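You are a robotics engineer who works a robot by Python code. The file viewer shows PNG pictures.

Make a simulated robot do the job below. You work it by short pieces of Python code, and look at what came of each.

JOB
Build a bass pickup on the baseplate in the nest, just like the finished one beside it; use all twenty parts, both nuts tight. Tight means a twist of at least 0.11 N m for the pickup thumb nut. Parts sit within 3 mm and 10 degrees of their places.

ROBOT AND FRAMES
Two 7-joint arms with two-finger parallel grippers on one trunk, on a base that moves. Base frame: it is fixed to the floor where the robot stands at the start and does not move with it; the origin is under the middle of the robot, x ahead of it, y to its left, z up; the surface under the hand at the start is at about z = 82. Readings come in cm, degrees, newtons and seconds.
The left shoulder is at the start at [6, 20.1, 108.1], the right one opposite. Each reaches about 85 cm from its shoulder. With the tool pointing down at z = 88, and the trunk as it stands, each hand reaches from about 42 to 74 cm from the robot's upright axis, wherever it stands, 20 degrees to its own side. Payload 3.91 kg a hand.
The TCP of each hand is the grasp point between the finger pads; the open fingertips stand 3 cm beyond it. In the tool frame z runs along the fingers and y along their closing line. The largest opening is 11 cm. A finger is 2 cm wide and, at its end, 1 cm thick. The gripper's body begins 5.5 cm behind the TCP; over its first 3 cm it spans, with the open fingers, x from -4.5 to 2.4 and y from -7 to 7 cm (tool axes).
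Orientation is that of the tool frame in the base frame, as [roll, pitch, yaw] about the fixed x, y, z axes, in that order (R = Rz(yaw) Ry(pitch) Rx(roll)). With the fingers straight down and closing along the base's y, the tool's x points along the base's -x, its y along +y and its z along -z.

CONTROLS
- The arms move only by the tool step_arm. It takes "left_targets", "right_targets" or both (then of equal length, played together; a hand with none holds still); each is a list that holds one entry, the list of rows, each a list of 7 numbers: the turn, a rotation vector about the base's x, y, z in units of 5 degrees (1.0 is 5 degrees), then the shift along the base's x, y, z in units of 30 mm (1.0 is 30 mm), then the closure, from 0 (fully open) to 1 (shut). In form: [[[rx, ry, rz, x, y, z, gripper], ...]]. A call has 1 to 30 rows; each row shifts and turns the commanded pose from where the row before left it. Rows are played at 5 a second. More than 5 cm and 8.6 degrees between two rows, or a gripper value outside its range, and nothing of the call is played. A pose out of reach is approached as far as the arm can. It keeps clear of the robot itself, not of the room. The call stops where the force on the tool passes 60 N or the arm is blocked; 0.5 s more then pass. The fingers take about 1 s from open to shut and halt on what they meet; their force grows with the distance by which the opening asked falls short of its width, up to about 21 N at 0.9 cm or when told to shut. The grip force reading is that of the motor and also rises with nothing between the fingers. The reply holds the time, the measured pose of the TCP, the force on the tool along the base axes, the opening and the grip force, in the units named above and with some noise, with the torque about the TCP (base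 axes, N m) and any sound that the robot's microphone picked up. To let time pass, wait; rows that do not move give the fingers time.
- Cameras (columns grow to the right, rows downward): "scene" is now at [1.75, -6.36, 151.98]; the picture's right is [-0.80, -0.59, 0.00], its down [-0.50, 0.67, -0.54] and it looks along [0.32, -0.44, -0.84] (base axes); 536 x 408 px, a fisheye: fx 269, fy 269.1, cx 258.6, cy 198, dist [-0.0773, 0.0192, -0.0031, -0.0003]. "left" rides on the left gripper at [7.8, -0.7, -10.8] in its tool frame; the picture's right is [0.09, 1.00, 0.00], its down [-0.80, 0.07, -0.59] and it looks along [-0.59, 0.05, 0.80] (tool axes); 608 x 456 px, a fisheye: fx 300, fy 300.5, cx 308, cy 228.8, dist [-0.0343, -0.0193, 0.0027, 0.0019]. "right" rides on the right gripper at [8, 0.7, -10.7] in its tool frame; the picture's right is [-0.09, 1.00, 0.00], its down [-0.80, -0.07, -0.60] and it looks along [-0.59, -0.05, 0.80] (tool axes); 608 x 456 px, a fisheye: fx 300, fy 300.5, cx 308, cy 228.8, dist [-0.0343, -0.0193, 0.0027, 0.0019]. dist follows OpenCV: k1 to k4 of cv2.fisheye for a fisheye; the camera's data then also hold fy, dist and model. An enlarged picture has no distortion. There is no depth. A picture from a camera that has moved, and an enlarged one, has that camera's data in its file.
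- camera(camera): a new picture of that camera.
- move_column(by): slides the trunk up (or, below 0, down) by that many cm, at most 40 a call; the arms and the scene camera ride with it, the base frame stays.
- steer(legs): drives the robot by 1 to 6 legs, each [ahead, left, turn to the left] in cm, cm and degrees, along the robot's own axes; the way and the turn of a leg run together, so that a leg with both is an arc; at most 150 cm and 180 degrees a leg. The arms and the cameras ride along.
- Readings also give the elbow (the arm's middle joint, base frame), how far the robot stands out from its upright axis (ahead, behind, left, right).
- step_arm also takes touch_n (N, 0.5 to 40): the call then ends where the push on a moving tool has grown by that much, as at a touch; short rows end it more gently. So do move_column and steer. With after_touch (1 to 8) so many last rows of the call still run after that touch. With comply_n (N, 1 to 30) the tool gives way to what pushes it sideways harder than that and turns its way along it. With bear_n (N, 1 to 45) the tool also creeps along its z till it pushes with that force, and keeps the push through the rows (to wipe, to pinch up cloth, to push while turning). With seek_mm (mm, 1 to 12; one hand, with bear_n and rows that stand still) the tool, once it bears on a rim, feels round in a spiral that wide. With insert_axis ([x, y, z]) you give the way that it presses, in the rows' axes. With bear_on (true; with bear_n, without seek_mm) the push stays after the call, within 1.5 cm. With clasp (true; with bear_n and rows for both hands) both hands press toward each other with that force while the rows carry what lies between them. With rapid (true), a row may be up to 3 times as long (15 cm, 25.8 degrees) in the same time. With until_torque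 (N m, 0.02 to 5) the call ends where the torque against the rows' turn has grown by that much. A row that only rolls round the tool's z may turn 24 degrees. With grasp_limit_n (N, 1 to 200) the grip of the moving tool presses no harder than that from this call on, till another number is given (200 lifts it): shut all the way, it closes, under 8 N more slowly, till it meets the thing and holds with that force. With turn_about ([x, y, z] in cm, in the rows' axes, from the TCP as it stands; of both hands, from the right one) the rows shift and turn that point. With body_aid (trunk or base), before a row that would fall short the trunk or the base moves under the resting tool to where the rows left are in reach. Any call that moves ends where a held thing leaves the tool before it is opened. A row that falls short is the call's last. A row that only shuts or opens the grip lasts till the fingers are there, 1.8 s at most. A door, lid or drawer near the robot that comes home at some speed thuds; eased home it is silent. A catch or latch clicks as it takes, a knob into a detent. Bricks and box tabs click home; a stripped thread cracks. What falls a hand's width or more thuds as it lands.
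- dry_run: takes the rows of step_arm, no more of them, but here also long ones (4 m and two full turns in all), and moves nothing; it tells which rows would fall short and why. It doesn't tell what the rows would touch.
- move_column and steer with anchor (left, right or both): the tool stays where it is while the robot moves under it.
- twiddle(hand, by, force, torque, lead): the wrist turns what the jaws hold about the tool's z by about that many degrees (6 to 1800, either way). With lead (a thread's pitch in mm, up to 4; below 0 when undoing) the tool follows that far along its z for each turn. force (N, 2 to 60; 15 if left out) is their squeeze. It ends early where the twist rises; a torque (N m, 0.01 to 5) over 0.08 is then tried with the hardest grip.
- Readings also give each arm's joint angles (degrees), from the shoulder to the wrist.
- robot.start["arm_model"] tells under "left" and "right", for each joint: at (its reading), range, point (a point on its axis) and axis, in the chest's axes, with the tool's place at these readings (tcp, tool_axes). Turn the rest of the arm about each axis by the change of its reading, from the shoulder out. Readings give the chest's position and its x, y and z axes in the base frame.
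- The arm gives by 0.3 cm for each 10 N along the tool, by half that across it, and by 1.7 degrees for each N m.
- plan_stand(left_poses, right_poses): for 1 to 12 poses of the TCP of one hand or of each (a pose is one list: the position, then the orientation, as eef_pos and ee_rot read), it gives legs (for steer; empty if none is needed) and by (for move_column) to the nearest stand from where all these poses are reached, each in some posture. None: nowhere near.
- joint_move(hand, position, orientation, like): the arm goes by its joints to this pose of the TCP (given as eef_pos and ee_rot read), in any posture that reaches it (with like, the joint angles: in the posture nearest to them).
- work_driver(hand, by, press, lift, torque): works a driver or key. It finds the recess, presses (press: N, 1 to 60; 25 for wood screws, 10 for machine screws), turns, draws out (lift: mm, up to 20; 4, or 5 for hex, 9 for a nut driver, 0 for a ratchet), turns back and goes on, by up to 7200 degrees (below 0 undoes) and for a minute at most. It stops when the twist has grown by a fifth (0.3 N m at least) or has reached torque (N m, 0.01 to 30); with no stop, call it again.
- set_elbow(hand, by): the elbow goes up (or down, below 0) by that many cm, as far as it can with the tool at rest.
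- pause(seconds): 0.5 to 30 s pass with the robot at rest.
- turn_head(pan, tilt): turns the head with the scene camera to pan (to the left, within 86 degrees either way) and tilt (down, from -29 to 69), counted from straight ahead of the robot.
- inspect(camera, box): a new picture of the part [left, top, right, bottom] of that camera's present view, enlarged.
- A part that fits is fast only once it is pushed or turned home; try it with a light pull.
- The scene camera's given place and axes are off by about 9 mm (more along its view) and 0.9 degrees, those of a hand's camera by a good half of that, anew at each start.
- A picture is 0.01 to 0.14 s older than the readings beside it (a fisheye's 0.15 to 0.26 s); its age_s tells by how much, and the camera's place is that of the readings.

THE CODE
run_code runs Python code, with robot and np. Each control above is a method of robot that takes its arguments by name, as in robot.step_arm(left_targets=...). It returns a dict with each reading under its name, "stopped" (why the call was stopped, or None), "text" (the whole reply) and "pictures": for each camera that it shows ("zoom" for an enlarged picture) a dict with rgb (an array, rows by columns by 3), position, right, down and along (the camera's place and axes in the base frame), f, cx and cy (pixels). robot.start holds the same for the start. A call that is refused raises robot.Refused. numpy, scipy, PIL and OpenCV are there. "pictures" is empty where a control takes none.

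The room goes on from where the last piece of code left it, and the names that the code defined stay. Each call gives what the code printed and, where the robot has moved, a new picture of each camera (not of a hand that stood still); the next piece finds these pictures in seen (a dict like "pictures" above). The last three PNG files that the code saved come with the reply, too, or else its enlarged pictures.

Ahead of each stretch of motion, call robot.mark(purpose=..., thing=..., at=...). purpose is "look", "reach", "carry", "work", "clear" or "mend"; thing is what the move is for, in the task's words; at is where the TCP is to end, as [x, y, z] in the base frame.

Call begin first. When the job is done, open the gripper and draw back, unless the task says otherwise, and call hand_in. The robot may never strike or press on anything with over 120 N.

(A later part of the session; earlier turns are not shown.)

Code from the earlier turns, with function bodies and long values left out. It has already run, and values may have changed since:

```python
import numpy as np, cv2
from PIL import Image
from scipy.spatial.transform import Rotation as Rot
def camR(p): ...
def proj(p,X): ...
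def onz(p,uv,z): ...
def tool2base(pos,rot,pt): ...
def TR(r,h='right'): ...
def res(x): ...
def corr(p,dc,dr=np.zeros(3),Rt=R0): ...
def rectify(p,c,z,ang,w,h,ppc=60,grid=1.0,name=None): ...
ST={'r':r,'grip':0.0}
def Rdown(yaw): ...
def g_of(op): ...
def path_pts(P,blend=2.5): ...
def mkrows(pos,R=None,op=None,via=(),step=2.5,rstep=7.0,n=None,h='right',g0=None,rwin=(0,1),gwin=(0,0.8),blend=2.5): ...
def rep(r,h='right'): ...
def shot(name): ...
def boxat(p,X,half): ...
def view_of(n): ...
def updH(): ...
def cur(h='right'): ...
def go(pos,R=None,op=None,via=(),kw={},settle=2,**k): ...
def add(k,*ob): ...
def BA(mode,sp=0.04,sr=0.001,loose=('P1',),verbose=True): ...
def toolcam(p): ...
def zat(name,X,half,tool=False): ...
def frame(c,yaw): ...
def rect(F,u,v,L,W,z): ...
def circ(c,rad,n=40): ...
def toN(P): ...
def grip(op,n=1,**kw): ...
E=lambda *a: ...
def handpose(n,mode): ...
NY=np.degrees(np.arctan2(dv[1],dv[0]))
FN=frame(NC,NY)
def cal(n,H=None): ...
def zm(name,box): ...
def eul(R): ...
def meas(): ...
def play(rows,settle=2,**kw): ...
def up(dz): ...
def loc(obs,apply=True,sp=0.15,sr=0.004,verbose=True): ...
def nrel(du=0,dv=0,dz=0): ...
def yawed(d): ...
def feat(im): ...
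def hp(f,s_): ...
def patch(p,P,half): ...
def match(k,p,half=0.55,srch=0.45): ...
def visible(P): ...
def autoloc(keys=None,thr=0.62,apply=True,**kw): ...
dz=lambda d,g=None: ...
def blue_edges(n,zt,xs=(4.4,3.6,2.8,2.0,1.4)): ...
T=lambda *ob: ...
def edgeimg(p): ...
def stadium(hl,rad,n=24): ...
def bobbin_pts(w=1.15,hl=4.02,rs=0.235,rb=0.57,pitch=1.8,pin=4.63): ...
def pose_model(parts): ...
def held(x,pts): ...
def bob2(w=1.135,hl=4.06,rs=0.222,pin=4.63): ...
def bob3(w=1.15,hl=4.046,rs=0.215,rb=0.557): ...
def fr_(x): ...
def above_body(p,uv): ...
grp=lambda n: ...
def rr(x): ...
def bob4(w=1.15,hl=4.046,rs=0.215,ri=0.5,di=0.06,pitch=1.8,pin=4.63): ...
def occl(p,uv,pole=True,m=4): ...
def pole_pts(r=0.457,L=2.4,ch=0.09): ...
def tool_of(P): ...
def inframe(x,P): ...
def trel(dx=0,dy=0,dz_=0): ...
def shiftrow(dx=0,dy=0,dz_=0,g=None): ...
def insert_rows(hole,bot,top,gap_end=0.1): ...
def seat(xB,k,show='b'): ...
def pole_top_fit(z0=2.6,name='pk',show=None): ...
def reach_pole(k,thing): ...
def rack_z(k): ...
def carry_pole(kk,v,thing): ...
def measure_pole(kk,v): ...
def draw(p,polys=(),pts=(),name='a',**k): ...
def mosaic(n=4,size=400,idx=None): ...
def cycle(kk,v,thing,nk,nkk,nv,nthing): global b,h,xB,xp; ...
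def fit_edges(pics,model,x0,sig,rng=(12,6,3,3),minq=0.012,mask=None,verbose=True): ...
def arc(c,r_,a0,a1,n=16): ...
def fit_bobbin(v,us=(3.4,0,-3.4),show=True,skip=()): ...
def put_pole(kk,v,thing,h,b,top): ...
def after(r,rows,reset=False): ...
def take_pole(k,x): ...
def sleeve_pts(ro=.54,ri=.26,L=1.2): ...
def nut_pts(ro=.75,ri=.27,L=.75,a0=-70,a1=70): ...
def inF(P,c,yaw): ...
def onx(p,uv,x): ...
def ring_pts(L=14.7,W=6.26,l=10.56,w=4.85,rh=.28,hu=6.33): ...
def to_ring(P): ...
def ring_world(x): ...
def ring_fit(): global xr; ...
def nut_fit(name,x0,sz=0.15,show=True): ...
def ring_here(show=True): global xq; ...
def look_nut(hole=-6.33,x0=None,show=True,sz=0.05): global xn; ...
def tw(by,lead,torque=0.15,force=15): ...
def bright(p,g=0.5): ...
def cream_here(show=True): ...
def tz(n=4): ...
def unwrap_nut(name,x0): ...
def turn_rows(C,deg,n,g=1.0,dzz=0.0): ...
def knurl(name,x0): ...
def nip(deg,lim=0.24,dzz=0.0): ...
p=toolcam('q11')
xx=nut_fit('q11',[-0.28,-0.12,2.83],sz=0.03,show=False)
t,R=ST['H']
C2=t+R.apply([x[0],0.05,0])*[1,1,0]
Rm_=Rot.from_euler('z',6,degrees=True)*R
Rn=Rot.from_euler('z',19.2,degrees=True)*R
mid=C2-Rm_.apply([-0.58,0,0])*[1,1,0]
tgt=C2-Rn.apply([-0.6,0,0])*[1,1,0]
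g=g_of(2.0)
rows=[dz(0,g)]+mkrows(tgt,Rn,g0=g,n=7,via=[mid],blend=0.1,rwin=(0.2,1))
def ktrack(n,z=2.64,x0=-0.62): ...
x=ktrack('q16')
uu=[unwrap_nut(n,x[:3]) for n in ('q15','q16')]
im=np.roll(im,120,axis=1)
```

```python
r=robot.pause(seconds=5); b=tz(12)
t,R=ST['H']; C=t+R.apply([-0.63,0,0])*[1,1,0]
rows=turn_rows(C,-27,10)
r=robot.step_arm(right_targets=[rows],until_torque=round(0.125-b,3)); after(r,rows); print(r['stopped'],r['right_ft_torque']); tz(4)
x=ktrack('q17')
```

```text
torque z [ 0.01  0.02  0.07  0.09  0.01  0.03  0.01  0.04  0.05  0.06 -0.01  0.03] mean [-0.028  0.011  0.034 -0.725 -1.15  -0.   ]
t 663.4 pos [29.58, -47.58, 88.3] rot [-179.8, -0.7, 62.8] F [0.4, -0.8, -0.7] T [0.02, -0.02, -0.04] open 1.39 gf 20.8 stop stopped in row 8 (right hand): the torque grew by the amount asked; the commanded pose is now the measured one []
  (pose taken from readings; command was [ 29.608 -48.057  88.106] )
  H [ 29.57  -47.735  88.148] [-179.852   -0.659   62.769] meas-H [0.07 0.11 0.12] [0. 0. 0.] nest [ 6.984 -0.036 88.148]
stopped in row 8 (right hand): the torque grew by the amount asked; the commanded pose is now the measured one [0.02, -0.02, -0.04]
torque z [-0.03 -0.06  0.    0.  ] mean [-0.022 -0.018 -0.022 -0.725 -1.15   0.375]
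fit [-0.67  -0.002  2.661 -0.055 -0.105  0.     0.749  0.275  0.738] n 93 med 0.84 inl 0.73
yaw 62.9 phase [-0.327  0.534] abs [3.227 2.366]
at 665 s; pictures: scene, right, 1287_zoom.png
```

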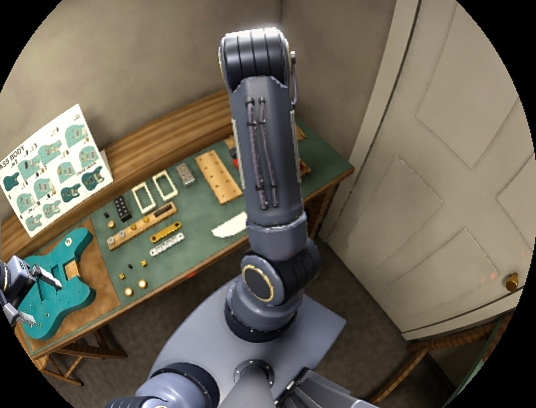

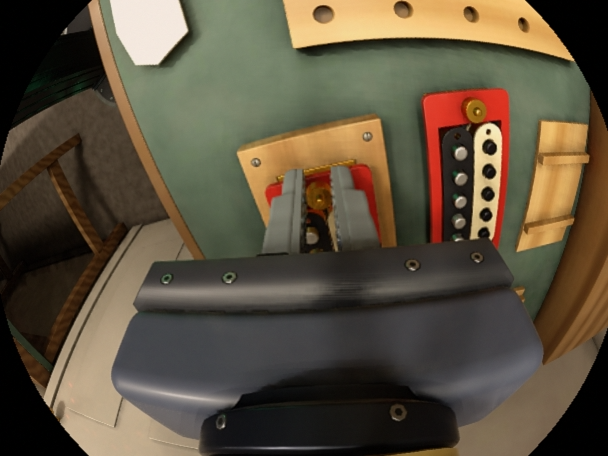

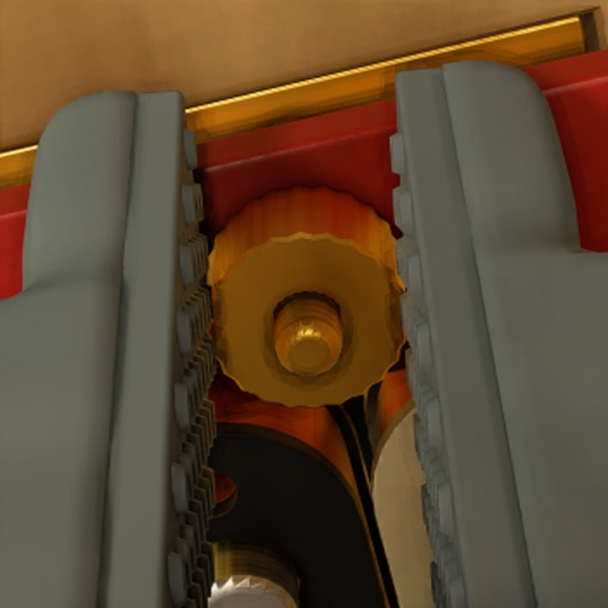

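```python
b=tz(8)
nip(7.5,round(0.14-b,3)); x=ktrack('q18')
```

```text
torque z [-0.03 -0.02 -0.01  0.   -0.01 -0.06  0.01  0.  ] mean [-0.053 -0.009 -0.015 -1.012 -1.1   -0.087]
t 669.2 pos [29.78, -47.62, 88.25] rot [-179.8, -1.0, 57.5] F [-0.3, 0.2, 0.0] T [-0.04, 0.0, 0.01] open 1.39 gf 21.0 stop stopped in row 6 (right hand): the torque grew by the amount asked; the commanded pose is now the measured one []
  (pose taken from readings; command was [ 29.645 -47.78   88.148] )
  H [ 29.708 -47.772  88.067] [-179.844   -0.996   57.508] meas-H [0.07 0.11 0.12] [0. 0. 0.] nest [ 6.992  0.106 88.067]
stopped in row 6 (right hand): the torque grew by the amount asked; the commanded pose is now the measured one [-0.04, 0.0, 0.01]
torque z [ 0.02 -0.02] mean [-0.015 -0.05   0.    -0.1   -1.2    0.6  ]
fit [-0.692  0.002  2.652 -0.028 -0.116 -0.     0.749  0.275  0.752] n 95 med 0.77 inl 0.75
yaw 57.5 phase [-5.042 -4.904] abs [2.542 2.404]
at 670 s; pictures: scene, right, 1301_zoom.png
```

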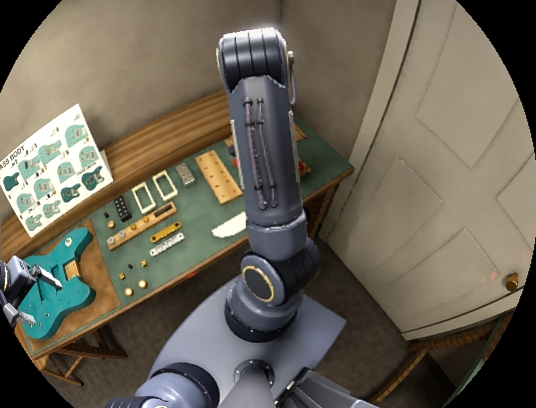

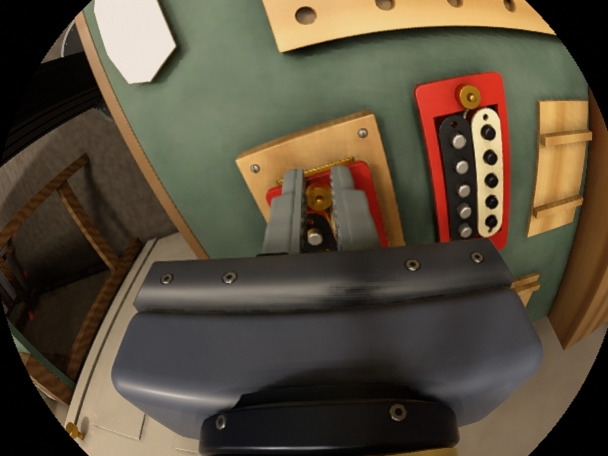

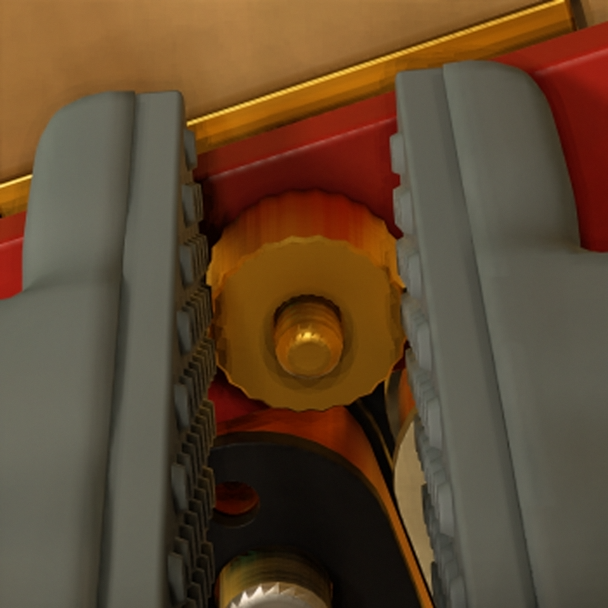

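```python
tgt=FN([-0.5,2.0,102.0]); p0=ST['H'][0]
robot.mark(purpose='clear',thing='second thumb nut',at=[float(v) for v in tgt])
g=g_of(2.2)
rows=[dz(0,g)]+mkrows(tgt,NY,op=11,via=[p0+[0,0,4.5]],g0=g,gwin=(0.35,0.95),rwin=(0.25,1),n=12,blend=2.0)
play(rows,settle=3)
p=cal('now'); print(proj(p,FN([0,0,85])), proj(p,FN([0,9,84])))
```

```text
t 673.4 pos [29.22, -55.4, 102.21] rot [-179.9, 0.0, 72.0] F [-0.26, 0.13, 0.31] T [0.0, 0.03, -0.01] open 11.03 gf 0.1 stop None []
  H [ 29.165 -55.481 102.   ] [180.      0.     71.785] meas-H [0.07  0.071 0.16 ] [0.1   0.156 0.206] nest [ -0.5   2.  102. ]
[[293.7   115.721]] [[382.356 107.838]]
at 673 s; pictures: scene, right
```

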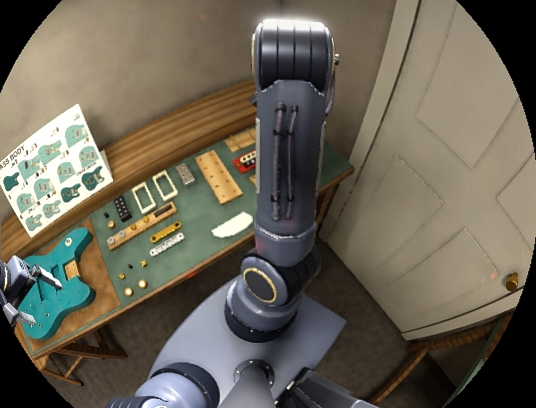

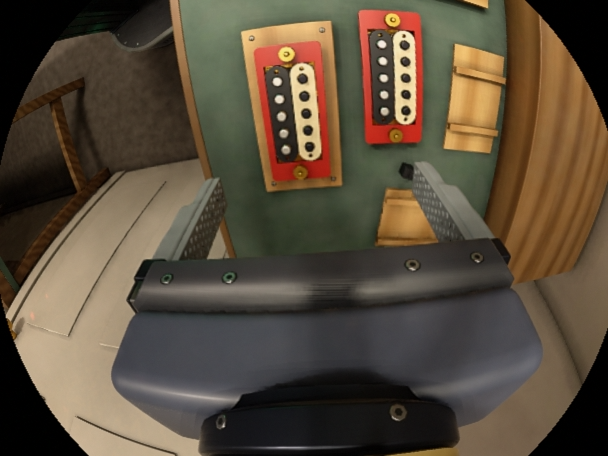

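```python
a=robot.inspect(camera='right',box=[235,0,435,200])['pictures']['zoom']['rgb']
b1=robot.inspect(camera='right',box=[245,35,335,125])['pictures']['zoom']['rgb']
b2=robot.inspect(camera='right',box=[345,3,435,93])['pictures']['zoom']['rgb']
b3=robot.inspect(camera='right',box=[255,105,345,195])['pictures']['zoom']['rgb']
b4=robot.inspect(camera='right',box=[350,95,440,185])['pictures']['zoom']['rgb']
Image.fromarray(cv2.resize(a,None,fx=1.5,fy=1.5,interpolation=cv2.INTER_CUBIC)).save('f1.png')
Image.fromarray(np.vstack([np.hstack([b1,b2]),np.hstack([b3,b4])])).save('f2.png')
s=robot.inspect(camera='scene',box=[70,90,330,350])['pictures']['zoom']['rgb']
s0=robot.start['pictures']['scene']['rgb']
h=max(s.shape[0],816); 
A=cv2.resize(s0,(int(536*h/408),h),interpolation=cv2.INTER_CUBIC); B=cv2.resize(s,(int(s.shape[1]*h/s.shape[0]),h))
Image.fromarray(np.hstack([A,B])).save('f3.png')
```

```text
at 673 s; pictures: f1.png, f2.png, f3.png
```

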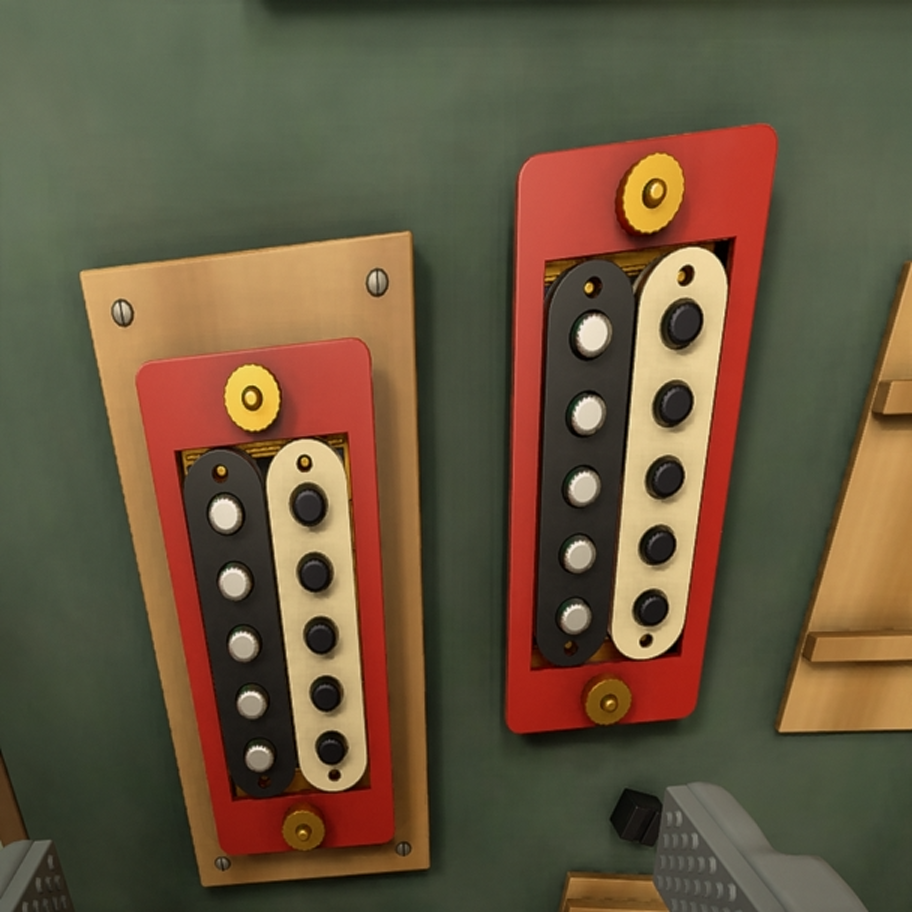

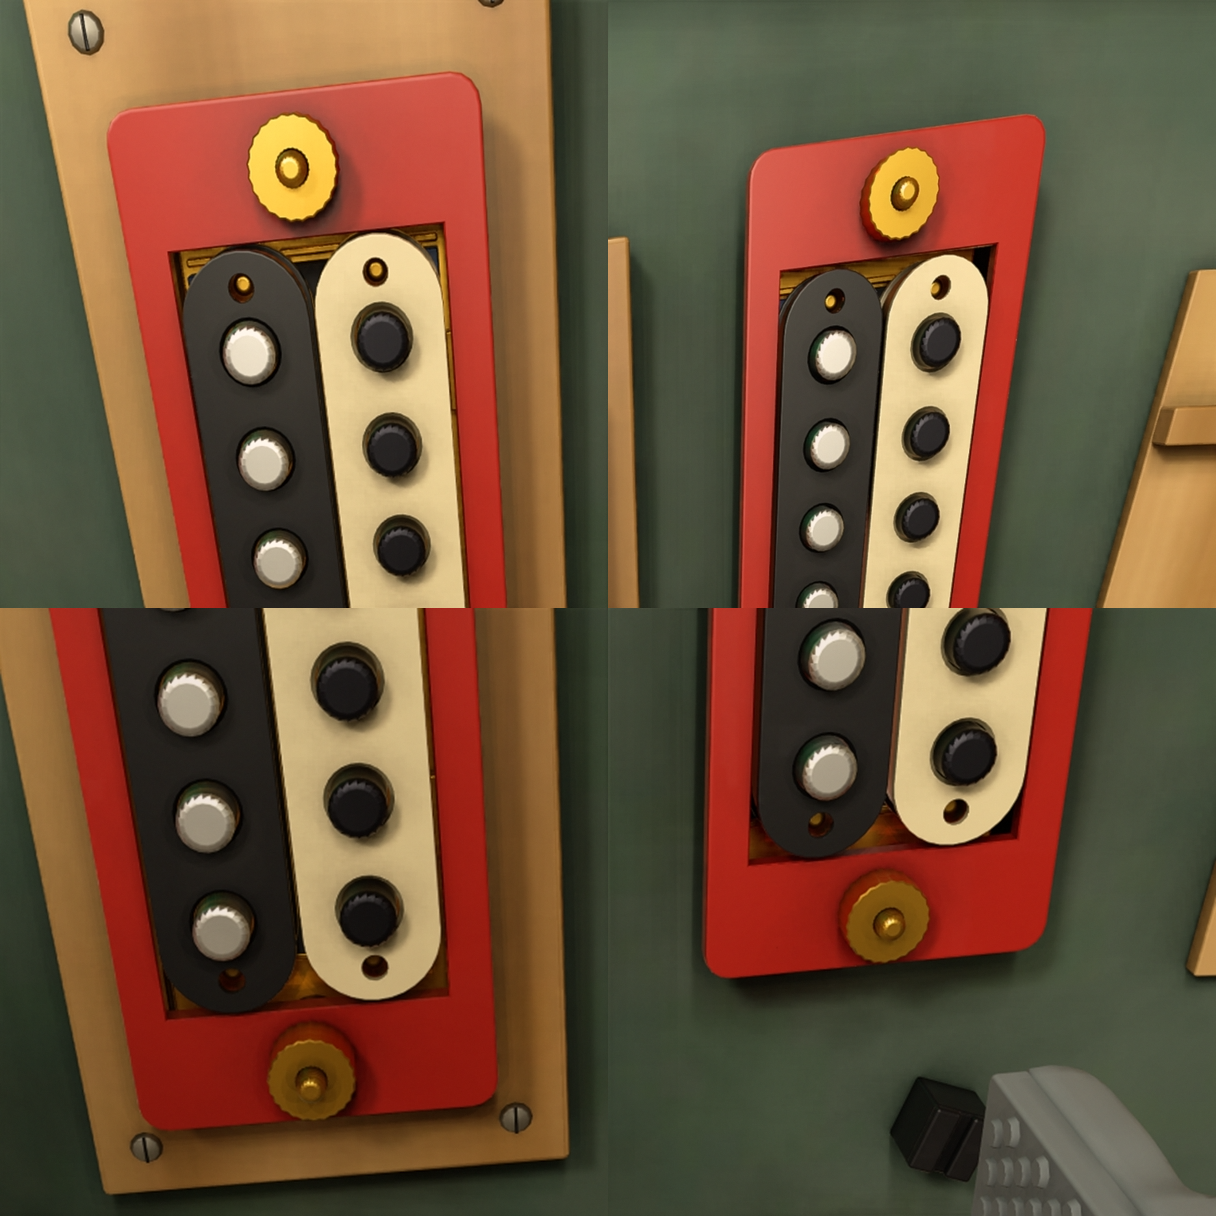

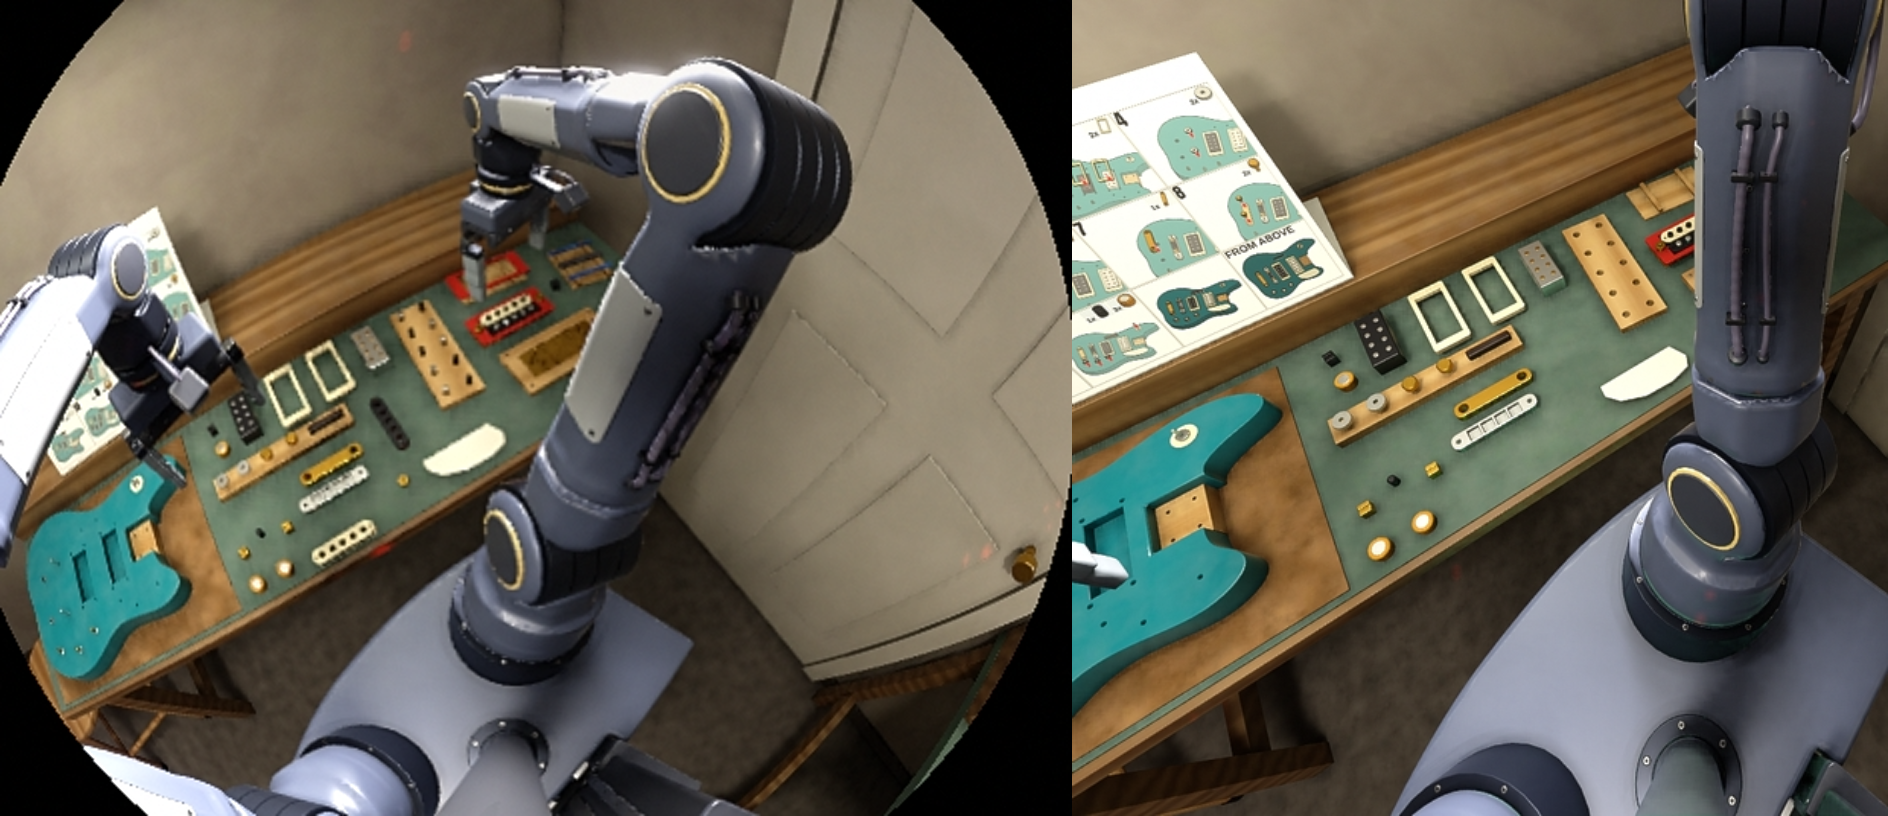

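Request:
hand_in()

```text
Handed in.
```

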